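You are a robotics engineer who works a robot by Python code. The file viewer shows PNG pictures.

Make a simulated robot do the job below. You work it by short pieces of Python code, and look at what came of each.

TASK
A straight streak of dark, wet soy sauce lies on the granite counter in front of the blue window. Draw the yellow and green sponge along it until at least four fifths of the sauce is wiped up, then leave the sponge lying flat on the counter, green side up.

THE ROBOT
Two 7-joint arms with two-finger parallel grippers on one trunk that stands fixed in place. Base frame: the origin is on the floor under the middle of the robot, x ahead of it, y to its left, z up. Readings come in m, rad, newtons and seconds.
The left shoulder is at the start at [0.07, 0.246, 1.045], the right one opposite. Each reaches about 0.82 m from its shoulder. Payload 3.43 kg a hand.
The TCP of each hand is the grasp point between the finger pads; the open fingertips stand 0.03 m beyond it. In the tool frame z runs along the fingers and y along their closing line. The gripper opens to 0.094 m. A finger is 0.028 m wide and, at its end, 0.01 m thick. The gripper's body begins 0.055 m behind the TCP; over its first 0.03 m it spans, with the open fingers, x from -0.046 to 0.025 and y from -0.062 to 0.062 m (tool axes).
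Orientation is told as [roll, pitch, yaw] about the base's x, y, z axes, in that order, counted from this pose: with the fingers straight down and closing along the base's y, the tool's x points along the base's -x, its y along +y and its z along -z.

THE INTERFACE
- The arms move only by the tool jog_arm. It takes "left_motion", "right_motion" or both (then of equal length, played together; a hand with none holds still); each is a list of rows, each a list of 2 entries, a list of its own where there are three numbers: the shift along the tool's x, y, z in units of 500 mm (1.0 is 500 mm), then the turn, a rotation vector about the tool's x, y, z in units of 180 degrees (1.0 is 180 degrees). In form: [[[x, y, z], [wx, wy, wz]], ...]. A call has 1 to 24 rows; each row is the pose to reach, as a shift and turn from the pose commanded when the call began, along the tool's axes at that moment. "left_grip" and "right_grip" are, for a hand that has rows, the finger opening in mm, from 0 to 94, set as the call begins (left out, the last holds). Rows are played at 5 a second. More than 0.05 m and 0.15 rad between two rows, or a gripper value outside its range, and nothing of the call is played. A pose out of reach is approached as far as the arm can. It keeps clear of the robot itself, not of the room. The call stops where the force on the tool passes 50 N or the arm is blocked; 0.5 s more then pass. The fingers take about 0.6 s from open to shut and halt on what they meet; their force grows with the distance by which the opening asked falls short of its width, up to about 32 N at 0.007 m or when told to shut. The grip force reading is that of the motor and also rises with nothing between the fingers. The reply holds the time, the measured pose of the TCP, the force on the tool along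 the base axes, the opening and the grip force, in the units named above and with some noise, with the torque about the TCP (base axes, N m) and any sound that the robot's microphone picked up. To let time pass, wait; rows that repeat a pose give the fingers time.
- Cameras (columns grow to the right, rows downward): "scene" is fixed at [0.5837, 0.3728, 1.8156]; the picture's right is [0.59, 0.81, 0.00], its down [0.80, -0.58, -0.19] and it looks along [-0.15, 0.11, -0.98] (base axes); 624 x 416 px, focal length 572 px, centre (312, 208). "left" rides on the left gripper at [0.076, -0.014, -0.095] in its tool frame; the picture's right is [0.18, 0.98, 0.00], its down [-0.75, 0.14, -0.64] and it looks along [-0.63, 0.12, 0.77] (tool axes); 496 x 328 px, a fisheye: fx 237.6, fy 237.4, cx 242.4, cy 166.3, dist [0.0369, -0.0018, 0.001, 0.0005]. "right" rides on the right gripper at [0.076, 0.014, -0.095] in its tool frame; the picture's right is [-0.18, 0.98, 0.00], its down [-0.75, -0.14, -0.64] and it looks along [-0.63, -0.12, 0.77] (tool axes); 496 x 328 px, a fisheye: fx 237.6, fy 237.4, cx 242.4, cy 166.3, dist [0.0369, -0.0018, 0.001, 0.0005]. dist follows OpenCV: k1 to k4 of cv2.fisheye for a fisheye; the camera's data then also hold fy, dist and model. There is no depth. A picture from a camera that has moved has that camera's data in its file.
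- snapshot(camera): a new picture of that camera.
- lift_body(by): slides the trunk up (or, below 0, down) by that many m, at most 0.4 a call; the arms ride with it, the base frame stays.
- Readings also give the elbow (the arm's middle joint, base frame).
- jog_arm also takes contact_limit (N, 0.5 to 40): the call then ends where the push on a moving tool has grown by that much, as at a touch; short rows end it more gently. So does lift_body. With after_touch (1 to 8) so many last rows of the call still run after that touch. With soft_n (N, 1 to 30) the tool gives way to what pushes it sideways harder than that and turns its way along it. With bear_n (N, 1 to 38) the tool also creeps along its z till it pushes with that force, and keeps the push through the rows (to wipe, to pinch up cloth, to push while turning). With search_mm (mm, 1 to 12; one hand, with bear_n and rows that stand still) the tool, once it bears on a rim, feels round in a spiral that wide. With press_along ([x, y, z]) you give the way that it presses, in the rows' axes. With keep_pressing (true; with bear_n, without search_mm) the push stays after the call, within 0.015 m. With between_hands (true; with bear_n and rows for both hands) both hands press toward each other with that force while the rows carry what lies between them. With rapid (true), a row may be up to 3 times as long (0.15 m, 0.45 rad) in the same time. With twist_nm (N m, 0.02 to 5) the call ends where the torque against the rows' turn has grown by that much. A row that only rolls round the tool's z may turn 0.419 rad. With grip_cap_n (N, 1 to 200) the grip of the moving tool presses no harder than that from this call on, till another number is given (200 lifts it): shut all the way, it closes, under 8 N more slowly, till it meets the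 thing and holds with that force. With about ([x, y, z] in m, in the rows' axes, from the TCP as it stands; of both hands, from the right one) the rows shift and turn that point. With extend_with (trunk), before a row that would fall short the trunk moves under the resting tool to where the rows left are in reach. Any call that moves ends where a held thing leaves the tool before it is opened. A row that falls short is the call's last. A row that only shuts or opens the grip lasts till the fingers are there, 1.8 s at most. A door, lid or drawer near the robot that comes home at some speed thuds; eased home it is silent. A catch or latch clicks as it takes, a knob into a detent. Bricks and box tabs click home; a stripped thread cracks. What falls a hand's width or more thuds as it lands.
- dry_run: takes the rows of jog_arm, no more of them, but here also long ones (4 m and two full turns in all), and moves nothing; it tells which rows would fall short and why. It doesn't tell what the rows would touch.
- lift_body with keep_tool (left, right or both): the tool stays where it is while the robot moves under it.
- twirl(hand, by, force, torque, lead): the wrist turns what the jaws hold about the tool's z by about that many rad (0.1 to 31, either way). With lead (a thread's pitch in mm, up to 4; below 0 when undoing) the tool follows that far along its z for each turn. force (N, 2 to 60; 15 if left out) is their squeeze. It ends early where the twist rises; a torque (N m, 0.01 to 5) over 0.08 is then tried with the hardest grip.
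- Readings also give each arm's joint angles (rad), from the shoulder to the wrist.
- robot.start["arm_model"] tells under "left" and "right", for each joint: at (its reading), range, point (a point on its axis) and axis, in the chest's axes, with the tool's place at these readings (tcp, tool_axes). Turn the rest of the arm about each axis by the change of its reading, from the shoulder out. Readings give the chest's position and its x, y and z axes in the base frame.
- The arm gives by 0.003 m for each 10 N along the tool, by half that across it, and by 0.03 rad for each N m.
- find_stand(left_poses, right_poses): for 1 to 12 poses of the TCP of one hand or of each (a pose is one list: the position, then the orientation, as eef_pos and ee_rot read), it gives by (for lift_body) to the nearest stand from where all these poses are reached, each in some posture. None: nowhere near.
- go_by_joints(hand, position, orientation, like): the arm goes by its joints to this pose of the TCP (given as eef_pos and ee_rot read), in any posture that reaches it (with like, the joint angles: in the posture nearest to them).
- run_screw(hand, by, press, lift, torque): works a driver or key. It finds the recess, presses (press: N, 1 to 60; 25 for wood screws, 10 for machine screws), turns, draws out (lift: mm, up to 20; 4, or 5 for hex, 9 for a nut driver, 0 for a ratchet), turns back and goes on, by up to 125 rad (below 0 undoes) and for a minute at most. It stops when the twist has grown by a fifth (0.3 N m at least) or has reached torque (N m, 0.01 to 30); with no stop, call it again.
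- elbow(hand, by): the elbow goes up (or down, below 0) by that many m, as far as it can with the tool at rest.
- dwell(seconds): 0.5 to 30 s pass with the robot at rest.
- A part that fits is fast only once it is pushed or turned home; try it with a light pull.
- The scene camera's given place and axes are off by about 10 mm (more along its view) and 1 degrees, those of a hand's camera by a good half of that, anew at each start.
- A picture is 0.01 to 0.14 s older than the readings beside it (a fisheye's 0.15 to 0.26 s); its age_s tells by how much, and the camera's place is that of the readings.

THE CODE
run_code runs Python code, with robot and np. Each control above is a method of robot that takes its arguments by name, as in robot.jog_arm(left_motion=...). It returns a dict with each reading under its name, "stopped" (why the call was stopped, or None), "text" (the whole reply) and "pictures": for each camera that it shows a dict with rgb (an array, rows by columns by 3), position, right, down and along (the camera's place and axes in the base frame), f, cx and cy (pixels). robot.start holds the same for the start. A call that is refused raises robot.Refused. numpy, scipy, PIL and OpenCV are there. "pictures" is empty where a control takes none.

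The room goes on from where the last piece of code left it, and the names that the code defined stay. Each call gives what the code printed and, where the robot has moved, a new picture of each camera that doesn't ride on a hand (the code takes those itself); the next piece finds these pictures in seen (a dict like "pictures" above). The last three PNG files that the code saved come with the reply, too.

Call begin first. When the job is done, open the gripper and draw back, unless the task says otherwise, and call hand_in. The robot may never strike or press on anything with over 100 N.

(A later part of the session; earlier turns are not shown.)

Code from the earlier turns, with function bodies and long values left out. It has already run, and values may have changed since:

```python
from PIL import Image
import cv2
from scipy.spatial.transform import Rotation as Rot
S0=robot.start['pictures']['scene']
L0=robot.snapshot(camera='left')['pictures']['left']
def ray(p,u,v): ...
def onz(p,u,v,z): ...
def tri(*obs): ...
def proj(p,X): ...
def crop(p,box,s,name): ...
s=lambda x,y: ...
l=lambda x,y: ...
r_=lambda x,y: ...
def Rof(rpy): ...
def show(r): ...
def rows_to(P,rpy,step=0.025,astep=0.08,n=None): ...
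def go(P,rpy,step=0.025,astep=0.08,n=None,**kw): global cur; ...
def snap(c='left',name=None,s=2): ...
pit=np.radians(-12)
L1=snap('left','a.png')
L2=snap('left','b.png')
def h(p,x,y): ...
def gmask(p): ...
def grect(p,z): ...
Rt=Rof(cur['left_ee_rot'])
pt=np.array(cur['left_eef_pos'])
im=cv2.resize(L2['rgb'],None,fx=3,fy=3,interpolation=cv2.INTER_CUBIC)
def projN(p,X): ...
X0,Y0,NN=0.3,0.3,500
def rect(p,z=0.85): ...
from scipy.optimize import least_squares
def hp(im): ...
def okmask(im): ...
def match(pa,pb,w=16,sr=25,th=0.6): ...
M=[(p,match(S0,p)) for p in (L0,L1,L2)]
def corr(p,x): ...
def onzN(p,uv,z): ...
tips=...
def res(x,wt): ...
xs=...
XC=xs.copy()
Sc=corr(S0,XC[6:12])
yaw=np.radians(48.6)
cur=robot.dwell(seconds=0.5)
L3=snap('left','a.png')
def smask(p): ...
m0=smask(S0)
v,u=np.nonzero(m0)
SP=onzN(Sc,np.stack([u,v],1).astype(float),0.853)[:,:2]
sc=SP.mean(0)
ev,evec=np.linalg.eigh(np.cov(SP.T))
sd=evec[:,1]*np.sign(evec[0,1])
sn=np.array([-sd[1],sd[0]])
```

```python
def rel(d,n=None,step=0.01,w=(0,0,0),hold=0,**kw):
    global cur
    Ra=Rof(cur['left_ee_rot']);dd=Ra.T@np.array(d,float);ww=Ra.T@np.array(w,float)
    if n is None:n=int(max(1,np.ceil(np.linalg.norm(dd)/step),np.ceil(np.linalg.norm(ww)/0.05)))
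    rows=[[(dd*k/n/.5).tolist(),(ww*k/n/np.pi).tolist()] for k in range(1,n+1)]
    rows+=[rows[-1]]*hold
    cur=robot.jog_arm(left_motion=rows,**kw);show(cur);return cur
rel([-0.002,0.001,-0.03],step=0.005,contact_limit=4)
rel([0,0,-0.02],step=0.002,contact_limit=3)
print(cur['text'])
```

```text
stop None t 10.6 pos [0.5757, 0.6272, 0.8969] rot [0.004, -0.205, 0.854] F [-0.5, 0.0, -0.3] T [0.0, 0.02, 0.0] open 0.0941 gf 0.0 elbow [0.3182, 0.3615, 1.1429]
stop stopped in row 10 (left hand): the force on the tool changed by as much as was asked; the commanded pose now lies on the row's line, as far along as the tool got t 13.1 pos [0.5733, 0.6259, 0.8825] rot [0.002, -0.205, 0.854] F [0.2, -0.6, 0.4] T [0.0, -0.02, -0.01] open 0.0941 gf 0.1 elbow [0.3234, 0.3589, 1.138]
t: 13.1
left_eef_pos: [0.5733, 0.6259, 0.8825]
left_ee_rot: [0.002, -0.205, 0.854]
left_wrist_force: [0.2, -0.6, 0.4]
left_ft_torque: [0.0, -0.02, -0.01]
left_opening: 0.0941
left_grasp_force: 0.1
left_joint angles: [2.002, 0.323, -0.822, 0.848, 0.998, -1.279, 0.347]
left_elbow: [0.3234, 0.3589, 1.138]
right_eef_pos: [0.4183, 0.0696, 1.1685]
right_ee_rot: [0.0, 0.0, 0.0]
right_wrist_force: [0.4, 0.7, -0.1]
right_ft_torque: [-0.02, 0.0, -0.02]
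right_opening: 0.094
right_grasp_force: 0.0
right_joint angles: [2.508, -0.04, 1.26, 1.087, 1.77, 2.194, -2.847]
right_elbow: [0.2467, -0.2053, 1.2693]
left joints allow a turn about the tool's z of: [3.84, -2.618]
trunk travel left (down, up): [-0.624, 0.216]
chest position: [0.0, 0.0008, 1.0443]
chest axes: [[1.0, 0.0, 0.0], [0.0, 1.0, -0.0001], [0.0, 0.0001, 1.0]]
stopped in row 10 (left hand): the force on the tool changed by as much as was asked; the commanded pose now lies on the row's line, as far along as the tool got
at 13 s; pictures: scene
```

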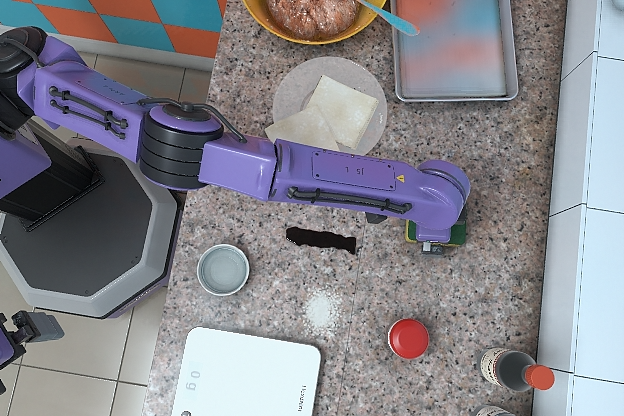

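```python
rel([0.001,0.001,0.010],step=0.005,hold=1)
snap('left','a.png')
rel([0,0,0],n=1,hold=7,left_grip=40,grip_cap_n=15)
L4=snap('left','b.png')
```

```text
stop None t 14.0 pos [0.5751, 0.628, 0.8912] rot [0.004, -0.207, 0.854] F [0.4, 0.5, 0.6] T [-0.03, -0.05, 0.02] open 0.0941 gf 0.1 elbow [0.3211, 0.36, 1.1388]
stop None t 19.4 pos [0.5756, 0.6273, 0.8925] rot [0.0, -0.21, 0.853] F [0.1, 0.8, 3.7] T [-0.02, -0.02, -0.01] open 0.0423 gf 8.1 elbow [0.3231, 0.3597, 1.1435]
at 19 s; pictures: scene, a.png, b.png
```

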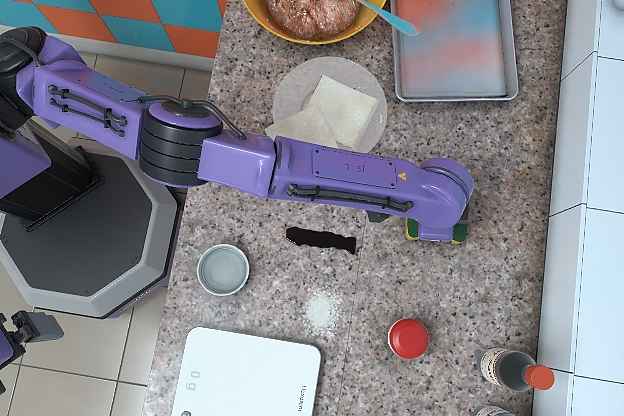

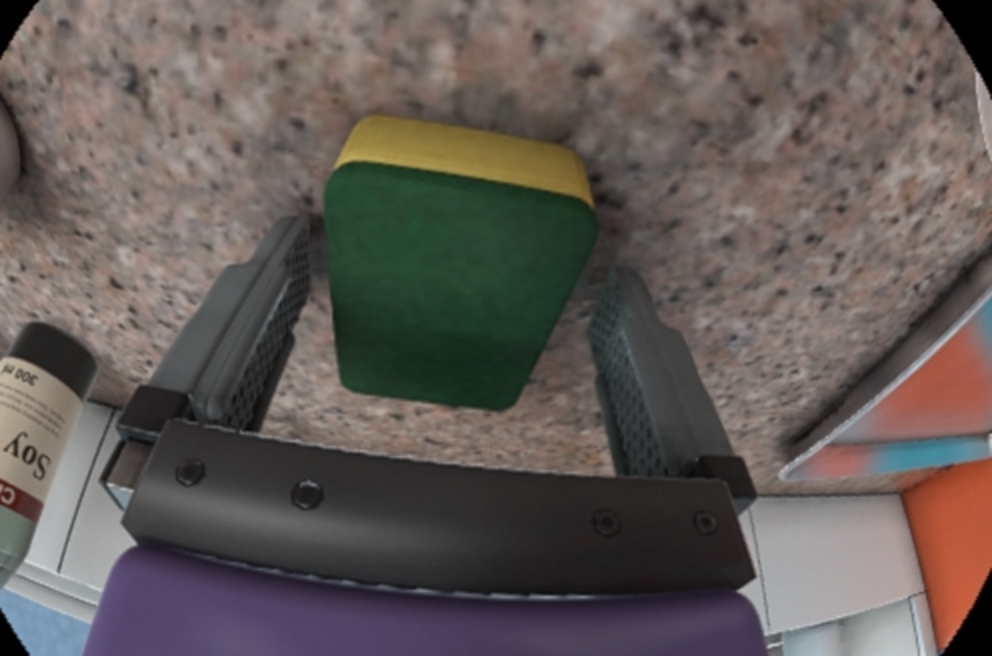

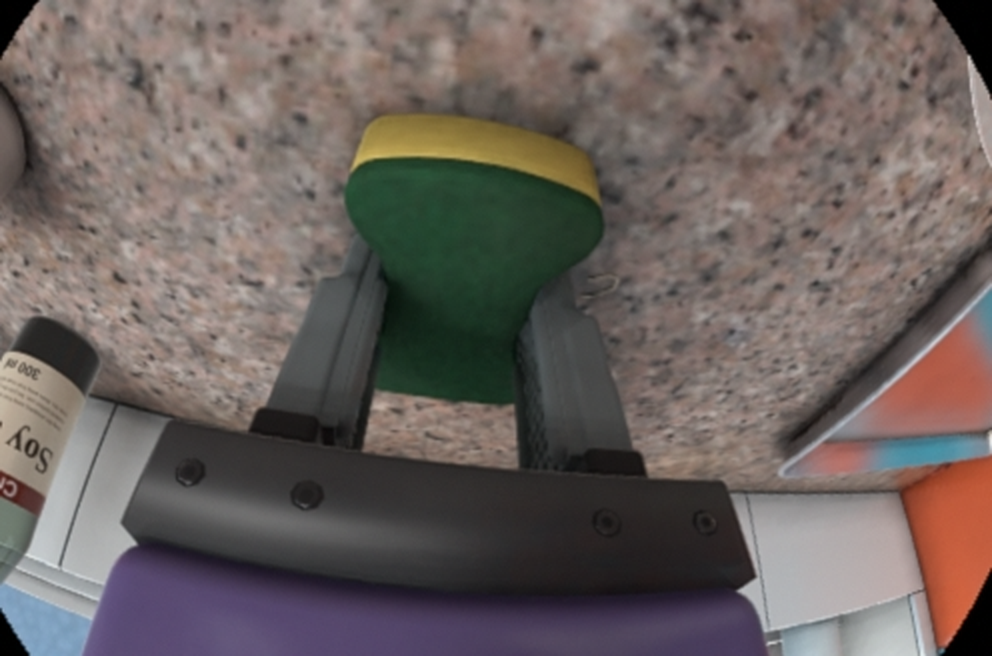

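```python
rel([0,0,0.035],step=0.007,hold=2)
snap('left','a.png')
if cur['stopped'] is None and cur['left_grasp_force']>4:
    yaw=np.radians(44.7)
    P=sc+sd*(-0.066)
    go([P[0],P[1],0.928],[0,pit,yaw],step=0.015)
    cur=robot.dwell(seconds=1);show(cur)
    L5=snap('left','b.png');snap('right','c.png')
```

```text
stop None t 21.2 pos [0.5749, 0.6257, 0.9279] rot [0.0, -0.208, 0.853] F [0.2, 0.6, -1.0] T [0.0, -0.03, -0.04] open 0.0419 gf 7.2 elbow [0.3152, 0.3619, 1.1557]
stop None t 25.1 pos [0.439, 0.418, 0.9267] rot [-0.001, -0.212, 0.784] F [0.5, -0.1, 0.4] T [0.0, 0.01, 0.0] open 0.0419 gf 8.2 elbow [0.2127, 0.1834, 1.2911]
stop None t 26.1 pos [0.4391, 0.418, 0.9265] rot [-0.001, -0.21, 0.784] F [-0.4, 0.2, 0.8] T [0.01, 0.02, -0.03] open 0.0419 gf 7.4 elbow [0.2109, 0.1842, 1.2889]
at 26 s; pictures: scene, a.png, b.png, c.png
```

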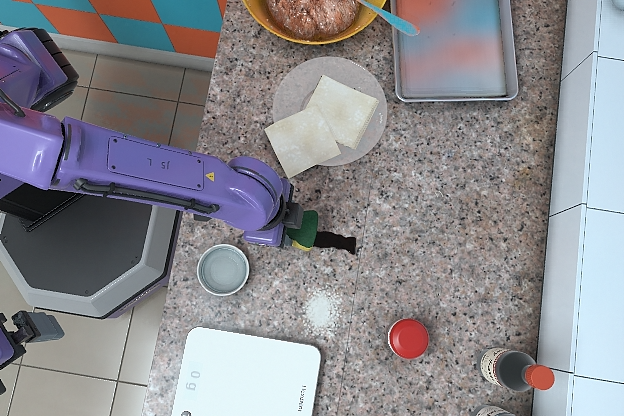

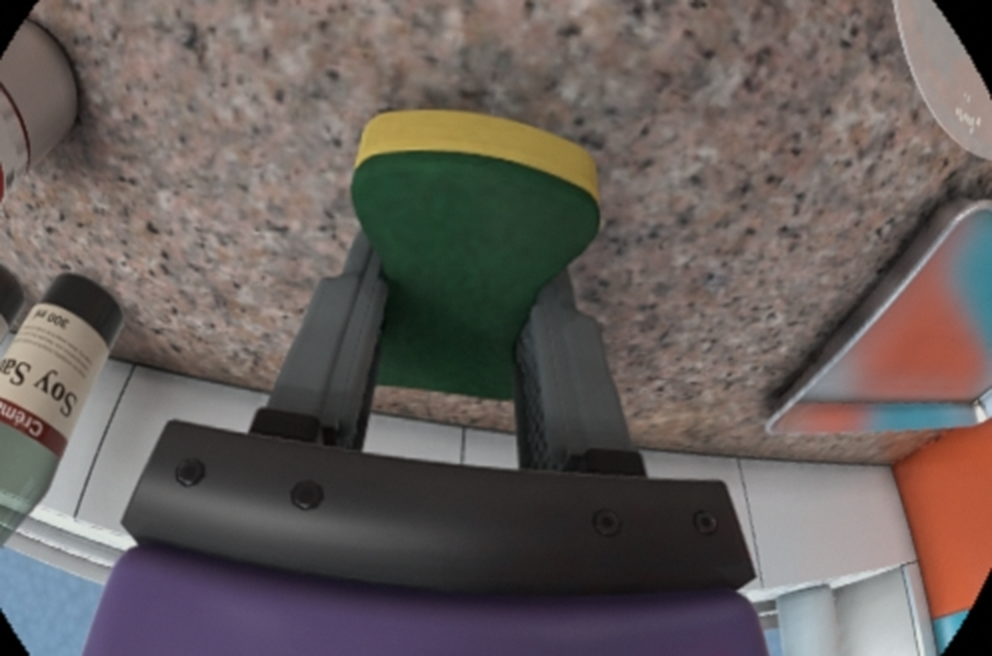

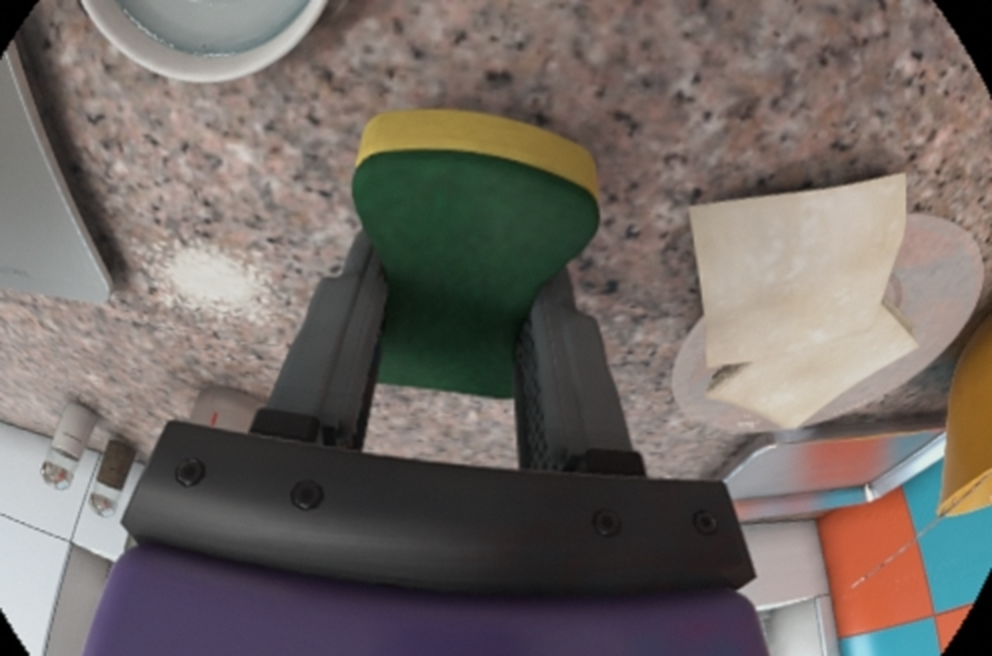

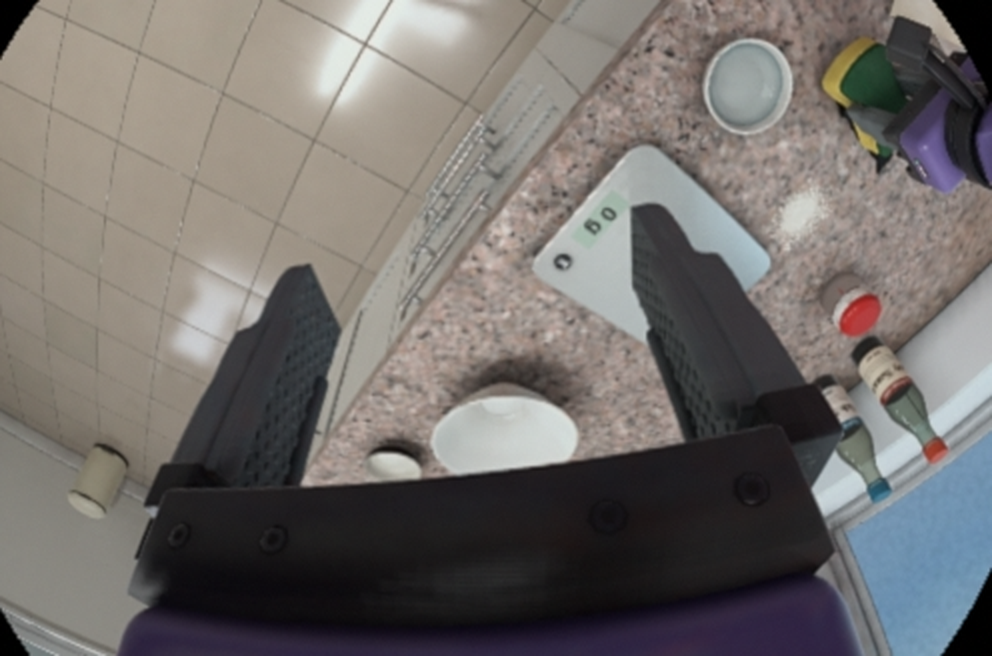

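```python
rel([0.001,-0.002,-0.024],step=0.006,contact_limit=4)
rel([0,0,-0.010],step=0.002,contact_limit=4)
cur=robot.dwell(seconds=0.6);show(cur)
snap('left','a.png');
```

```text
stop None t 27.7 pos [0.4415, 0.4137, 0.9051] rot [-0.001, -0.21, 0.784] F [0.0, 1.3, 0.0] T [0.04, -0.01, -0.02] open 0.0419 gf 7.9 elbow [0.2254, 0.1882, 1.2858]
stop None t 29.4 pos [0.4407, 0.4138, 0.8939] rot [-0.001, -0.212, 0.784] F [-0.6, 1.4, 1.1] T [0.03, -0.01, -0.01] open 0.042 gf 8.2 elbow [0.2294, 0.1935, 1.2839]
stop None t 30.0 pos [0.4408, 0.414, 0.8936] rot [-0.001, -0.212, 0.784] F [-0.7, 1.0, 0.2] T [0.06, -0.01, 0.01] open 0.042 gf 7.9 elbow [0.2294, 0.1935, 1.2839]
at 30 s; pictures: scene, a.png
```

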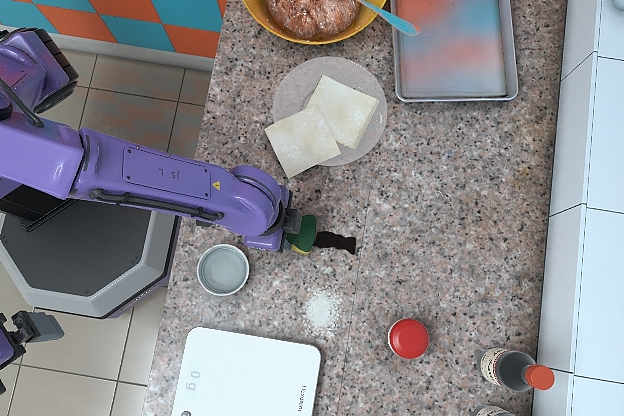

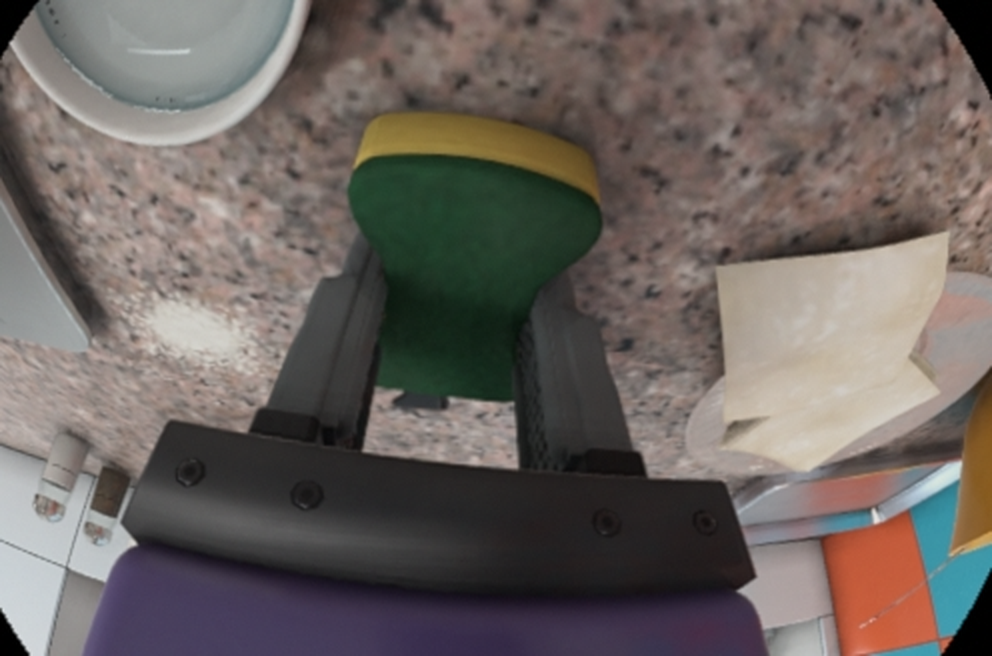

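```python
rel([0,0,-0.003],n=3,hold=4)
snap('left','a.png');
```

```text
stop None t 31.4 pos [0.4402, 0.4123, 0.8919] rot [0.001, -0.212, 0.784] F [0.0, 1.0, 3.2] T [0.03, -0.03, 0.0] open 0.0421 gf 8.3 elbow [0.2267, 0.1926, 1.2797]
at 31 s; pictures: scene, a.png
```

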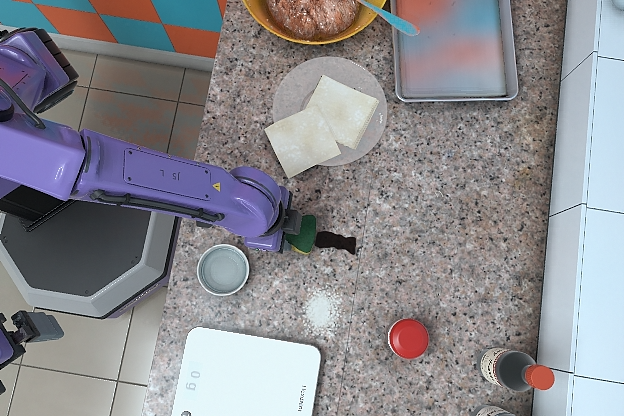

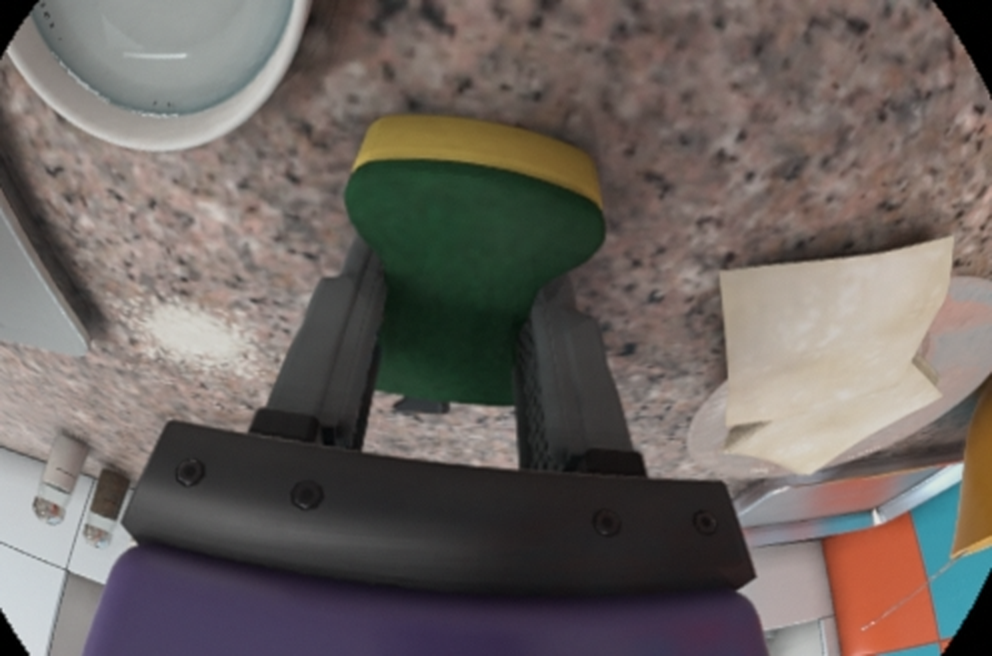

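```python
D=np.array([sd[0],sd[1],0])
rel([0,0,-0.001],n=1,hold=2)
for k in range(2):
    rel(D*0.04,n=10)
    if cur['stopped'] or abs(cur['left_wrist_force'][2])>15: break
snap('left','a.png');
```

```text
stop None t 32.1 pos [0.4405, 0.4132, 0.8905] rot [-0.001, -0.213, 0.784] F [-0.1, 1.5, 3.5] T [0.02, 0.0, -0.04] open 0.0422 gf 8.6 elbow [0.2273, 0.191, 1.2838]
stop None t 34.6 pos [0.4683, 0.4414, 0.8924] rot [0.001, -0.211, 0.783] F [-1.2, -1.0, 2.0] T [-0.02, 0.04, -0.02] open 0.0424 gf 8.0 elbow [0.2515, 0.2159, 1.2707]
stop None t 37.1 pos [0.4956, 0.4687, 0.891] rot [-0.002, -0.208, 0.785] F [-1.4, -1.6, 3.4] T [-0.03, 0.02, -0.02] open 0.0424 gf 8.7 elbow [0.2689, 0.2364, 1.2572]
at 37 s; pictures: scene, a.png
```

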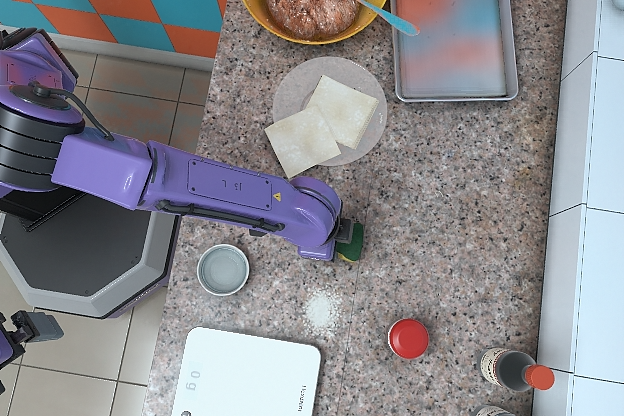

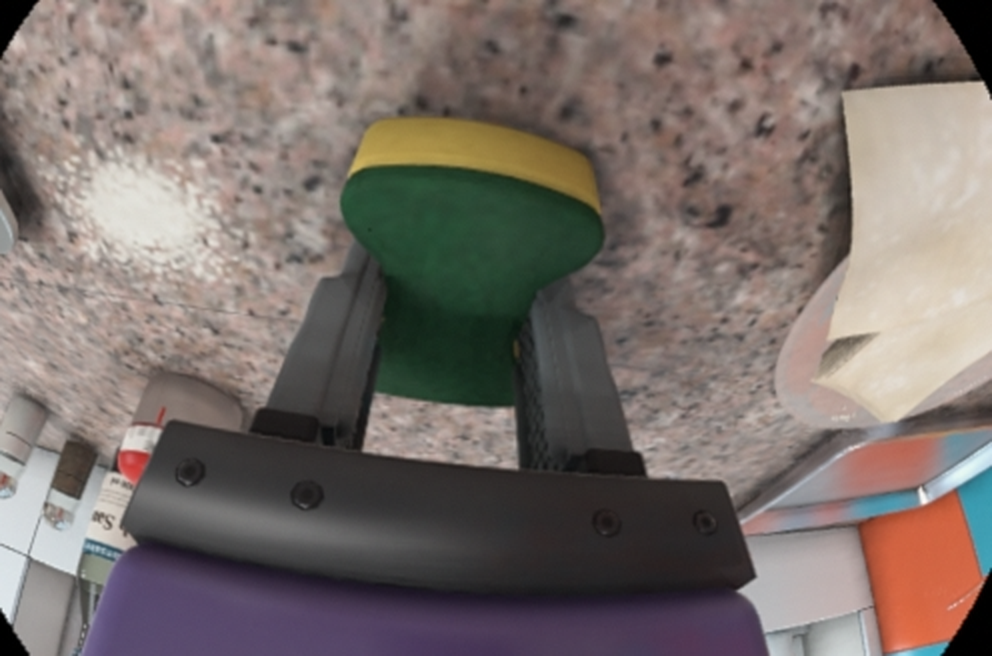

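```python
for k in range(2):
    rel(D*0.045+[0,0,-0.0005],n=11)
    if cur['stopped'] or abs(cur['left_wrist_force'][2])>15: break
snap('left','a.png')
rel([0,0,0.04],step=0.008,hold=2)
snap('left','b.png')
S1=snap('scene');crop(S1,(260,180,480,300),6,'c.png')
```

```text
stop None t 39.8 pos [0.5276, 0.5005, 0.8908] rot [-0.002, -0.21, 0.785] F [-1.3, -1.2, 3.6] T [-0.05, 0.01, -0.01] open 0.0424 gf 8.3 elbow [0.2896, 0.2676, 1.2346]
stop None t 42.4 pos [0.5608, 0.5323, 0.8892] rot [-0.002, -0.208, 0.785] F [-1.7, -1.1, 4.2] T [-0.07, 0.05, 0.0] open 0.0427 gf 8.2 elbow [0.3039, 0.2935, 1.2111]
stop None t 43.8 pos [0.5612, 0.5318, 0.9284] rot [-0.002, -0.211, 0.785] F [0.4, 0.0, -0.2] T [0.0, -0.01, 0.03] open 0.0421 gf 7.8 elbow [0.2963, 0.2898, 1.2231]
at 44 s; pictures: scene, a.png, b.png, c.png
```

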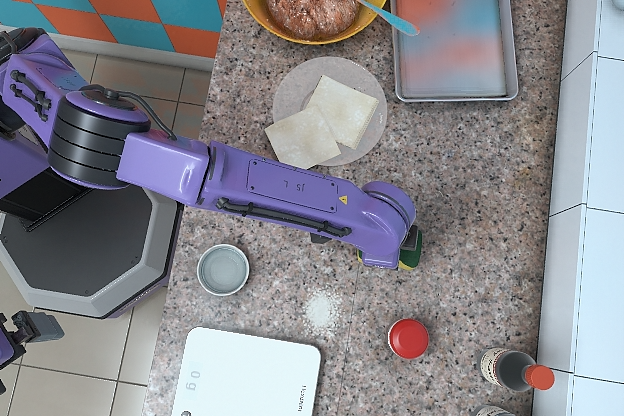

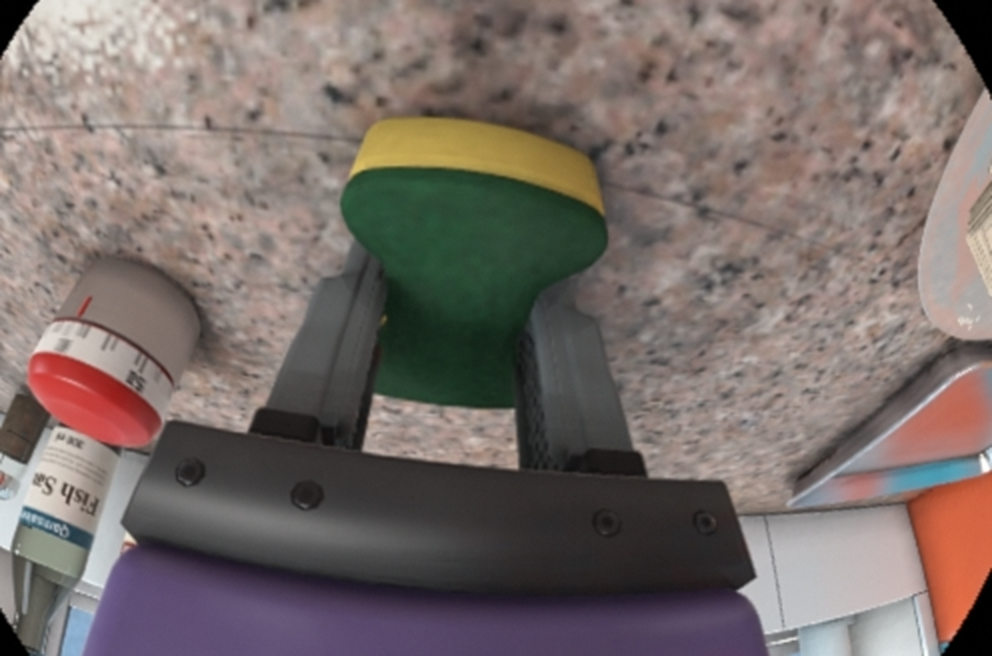

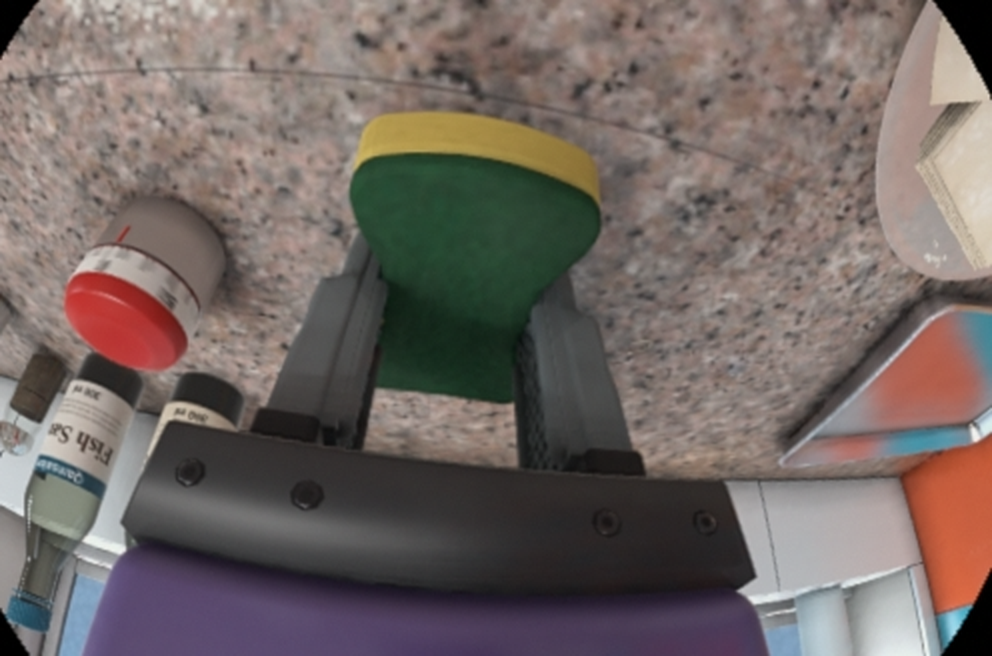

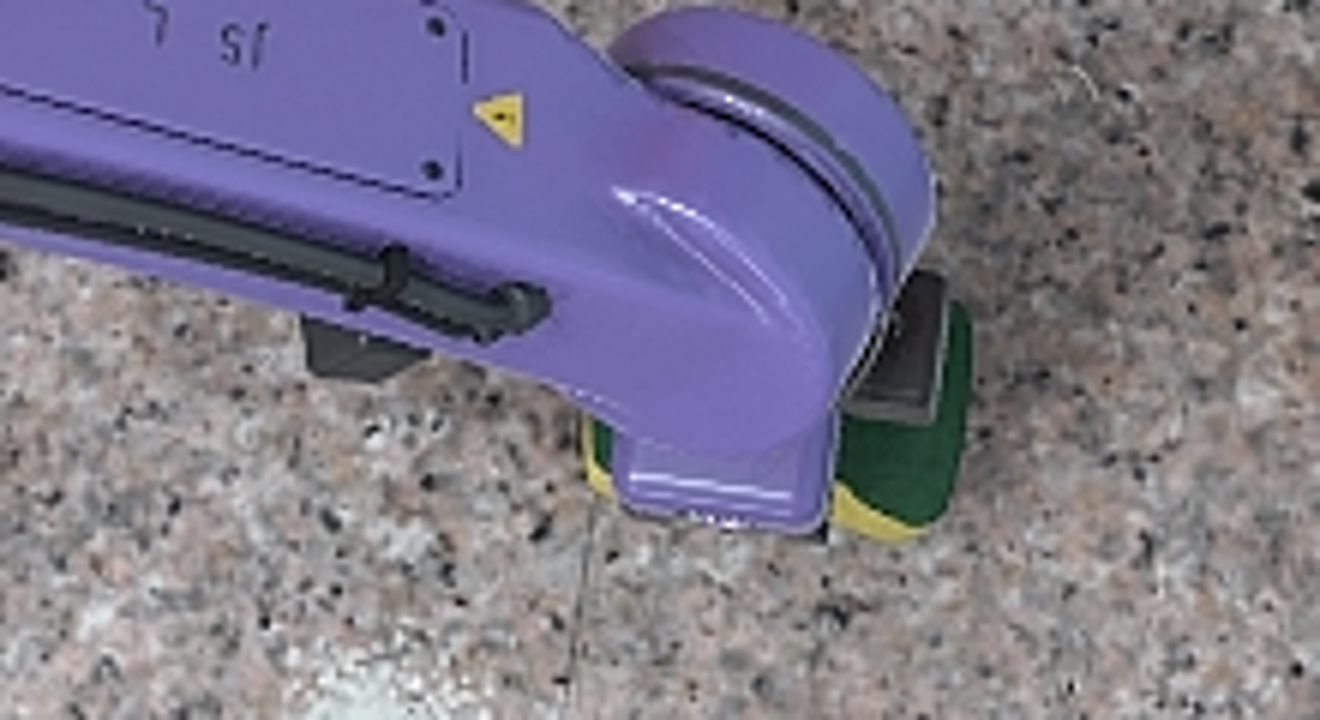

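```python
go([0.5755,0.627,0.93],[0,pit,yaw],step=0.015)
S1=snap('scene')
def cmp(a,b,name):
    box=(265,205,425,280)
    A=Image.fromarray(a['rgb']).crop(box).resize((1120,525),Image.BICUBIC);B=Image.fromarray(b['rgb']).crop(box).resize((1120,525),Image.BICUBIC)
    Image.fromarray(np.vstack([A,B])).save(name)
cmp(S0,S1,'a.png')
R1=snap('right');crop(R1,(396,30,496,140),8,'b.png')
ring=(cv2.dilate(m0.astype(np.uint8),np.ones((13,13)))>0)&~(cv2.dilate(m0.astype(np.uint8),np.ones((5,5)))>0)
for p in (S0,S1): print(p['rgb'][m0].mean(0),p['rgb'][ring].mean(0))
```

```text
stop None t 45.8 pos [0.5755, 0.6274, 0.929] rot [-0.002, -0.207, 0.776] F [-0.1, 0.3, -0.5] T [0.02, -0.02, -0.02] open 0.0421 gf 7.5 elbow [0.3047, 0.3715, 1.16]
[23.17884615 19.45192308 19.72211538] [153.02505447 147.7211329  147.86928105]
[138.84134615 131.70192308 131.59807692] [151.18518519 145.5130719  146.00108932]
at 46 s; pictures: scene, a.png, b.png
```

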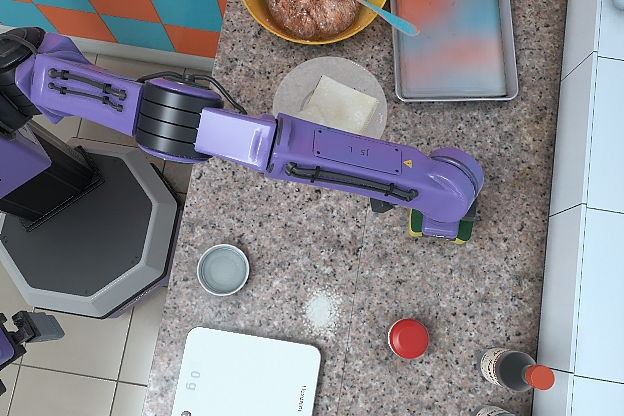

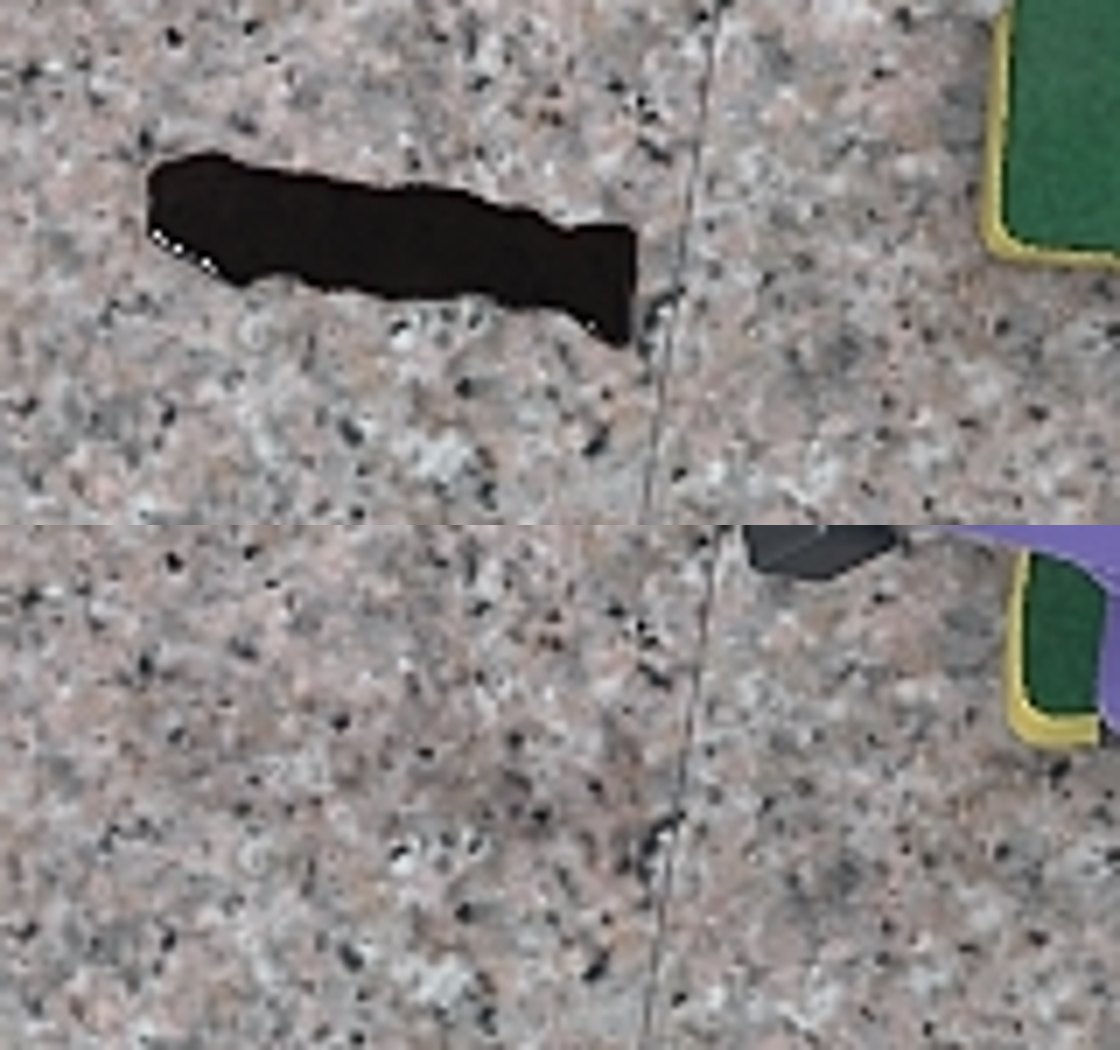

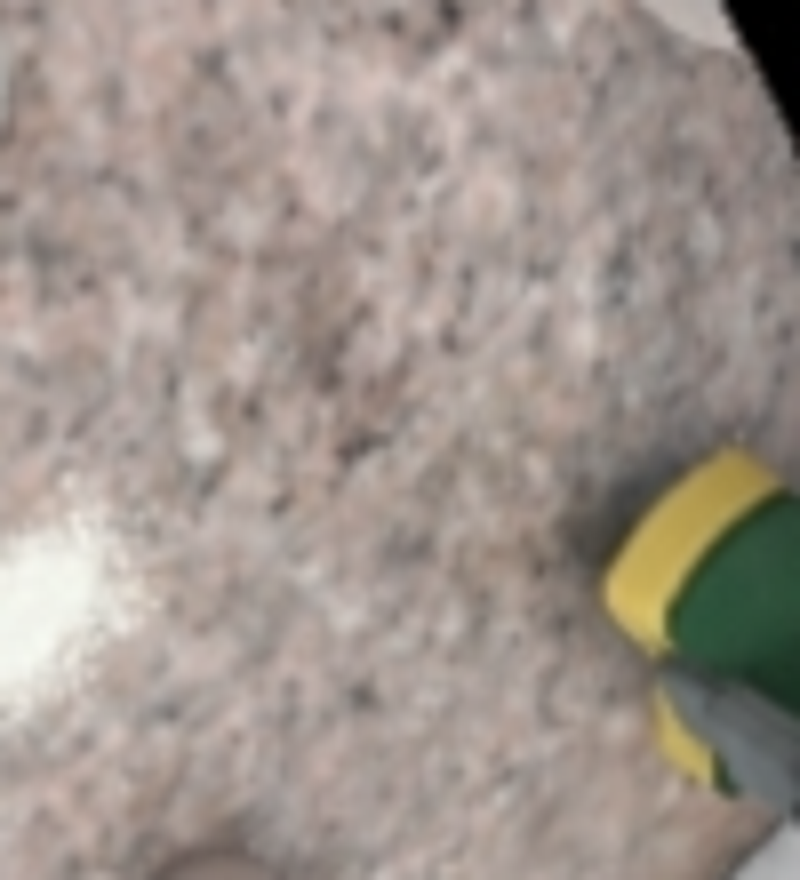

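```python
def stroke():
    global cur
    P=sc+sd*(-0.066)+sn*(-0.002)
    go([P[0],P[1],0.925],[0,pit,yaw],step=0.015)
    cur=robot.dwell(seconds=0.5)
    go([P[0],P[1],0.897],[0,pit,yaw],step=0.006,contact_limit=5)
    if cur['stopped']: return
    rel([0,0,0.8885-cur['left_eef_pos'][2]],step=0.002,hold=3)
    for k in range(4):
        dz=float(np.clip(0.889-cur['left_eef_pos'][2],-0.001,0.001))
        rel(D*0.045+[0,0,dz],n=11)
        if cur['stopped'] or abs(cur['left_wrist_force'][2])>15: return
    rel([0,0,0.04],step=0.008,hold=1)
    go([0.5755,0.627,0.93],[0,pit,yaw],step=0.015)
stroke()
S2=snap('scene');cmp(S1,S2,'a.png');snap('left','b.png')
for p in (S0,S1,S2): print(p['rgb'][m0].mean(0),p['rgb'][ring].mean(0))
```

```text
stop None t 49.8 pos [0.4418, 0.4144, 0.9261] rot [-0.001, -0.212, 0.782] F [0.4, 0.6, -0.3] T [0.01, -0.01, -0.02] open 0.0421 gf 7.3 elbow [0.2143, 0.18, 1.2888]
stop None t 52.1 pos [0.4399, 0.4112, 0.8966] rot [-0.001, -0.21, 0.782] F [-0.2, 0.2, 0.6] T [0.03, -0.04, -0.01] open 0.0421 gf 7.2 elbow [0.2243, 0.1876, 1.2831]
stop None t 53.8 pos [0.4398, 0.4104, 0.8909] rot [0.005, -0.204, 0.783] F [0.5, 0.3, 5.7] T [0.03, -0.01, 0.03] open 0.042 gf 8.6 elbow [0.2293, 0.1921, 1.2836]
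stop None t 56.5 pos [0.4705, 0.4425, 0.8888] rot [0.007, -0.201, 0.783] F [-2.9, -1.6, 4.8] T [-0.03, 0.07, 0.01] open 0.0421 gf 8.3 elbow [0.2553, 0.2153, 1.2667]
stop None t 59.1 pos [0.504, 0.4731, 0.8898] rot [0.007, -0.201, 0.781] F [-1.6, -1.7, 4.1] T [-0.01, 0.03, 0.03] open 0.0422 gf 7.7 elbow [0.2776, 0.2423, 1.2493]
stop None t 61.7 pos [0.5336, 0.5049, 0.8906] rot [0.005, -0.201, 0.783] F [-2.6, -1.5, 4.1] T [-0.05, 0.06, 0.03] open 0.0422 gf 8.1 elbow [0.2932, 0.2707, 1.2291]
stop None t 64.4 pos [0.5676, 0.5364, 0.8896] rot [0.005, -0.201, 0.783] F [-0.9, -2.4, 5.0] T [-0.05, 0.02, -0.01] open 0.042 gf 8.2 elbow [0.3097, 0.3008, 1.2008]
stop None t 66.0 pos [0.5672, 0.5394, 0.926] rot [0.005, -0.202, 0.783] F [-0.2, 0.8, 0.2] T [0.0, 0.01, -0.04] open 0.0416 gf 7.4 elbow [0.3016, 0.2978, 1.2123]
stop None t 67.9 pos [0.5791, 0.6249, 0.9303] rot [-0.002, -0.211, 0.774] F [-0.2, 0.3, -0.3] T [0.0, 0.02, -0.03] open 0.0416 gf 7.9 elbow [0.3057, 0.3721, 1.161]
[23.17884615 19.45192308 19.72211538] [153.02505447 147.7211329  147.86928105]
[138.84134615 131.70192308 131.59807692] [151.18518519 145.5130719  146.00108932]
[152.20865385 147.74807692 147.96923077] [150.9422658  145.39760349 145.90740741]
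at 68 s; pictures: scene, a.png, b.png
```

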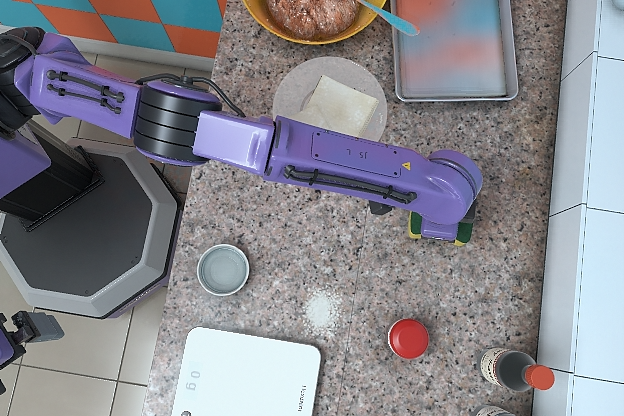

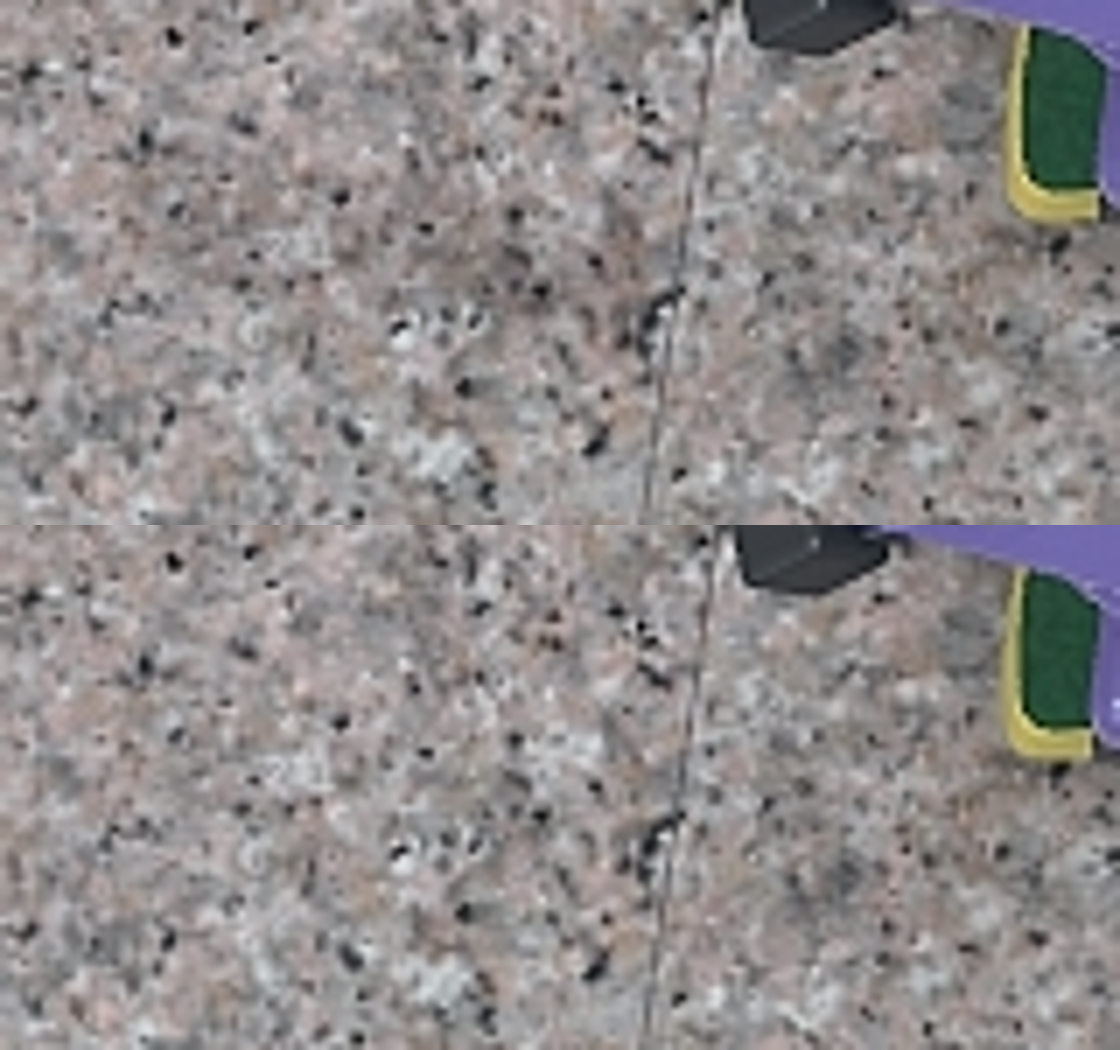

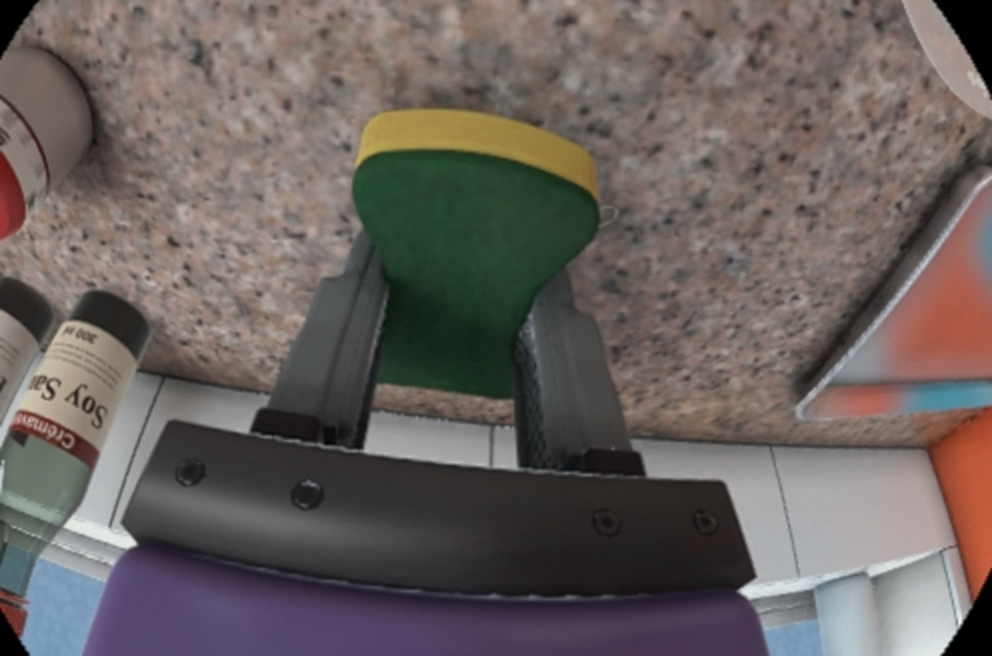

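```python
yw=np.radians(48.6)
go([0.5755,0.627,0.900],[0,pit,yw],step=0.006,contact_limit=3)
rel([0,0,0.893-cur['left_eef_pos'][2]],step=0.002,hold=2,contact_limit=3)
for g in (52,62,72,92):
    rel([0,0,0],n=1,hold=1,left_grip=g)
snap('left','a.png')
if cur['left_opening']>0.085:
    rel([-0.005,-0.005,0.06],step=0.01)
    snap('left','b.png')
```

```text
stop None t 69.6 pos [0.5729, 0.6281, 0.8999] rot [0.0, -0.21, 0.851] F [-0.3, -0.5, 0.4] T [0.01, -0.01, -0.02] open 0.0416 gf 7.4 elbow [0.3089, 0.3689, 1.1579]
stop None t 71.1 pos [0.5729, 0.6273, 0.8934] rot [0.0, -0.212, 0.852] F [1.0, 0.1, 2.1] T [0.01, -0.04, 0.04] open 0.0416 gf 8.6 elbow [0.3091, 0.3692, 1.1538]
stop None t 71.9 pos [0.5722, 0.6283, 0.8928] rot [0.0, -0.212, 0.852] F [-0.2, -0.6, 0.1] T [-0.01, 0.01, 0.03] open 0.0535 gf 5.6 elbow [0.3093, 0.3706, 1.1536]
stop None t 73.6 pos [0.5721, 0.6282, 0.8928] rot [0.0, -0.212, 0.852] F [-0.5, 0.7, 0.6] T [0.03, -0.02, 0.02] open 0.0619 gf 1.7 elbow [0.31, 0.3699, 1.154]
stop None t 74.4 pos [0.5723, 0.6283, 0.8925] rot [0.0, -0.212, 0.852] F [-0.2, -1.1, 0.0] T [0.01, -0.03, -0.01] open 0.072 gf 0.1 elbow [0.3133, 0.3697, 1.1522]
stop None t 75.2 pos [0.5724, 0.6286, 0.8932] rot [0.0, -0.212, 0.852] F [0.3, 0.2, -0.6] T [0.0, -0.02, 0.0] open 0.092 gf 0.0 elbow [0.3133, 0.3697, 1.1522]
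stop None t 77.2 pos [0.566, 0.622, 0.9546] rot [0.0, -0.212, 0.851] F [-0.3, -0.5, -0.1] T [0.0, -0.04, 0.0] open 0.092 gf 0.0 elbow [0.3002, 0.3601, 1.1801]
at 77 s; pictures: scene, a.png, b.png
```

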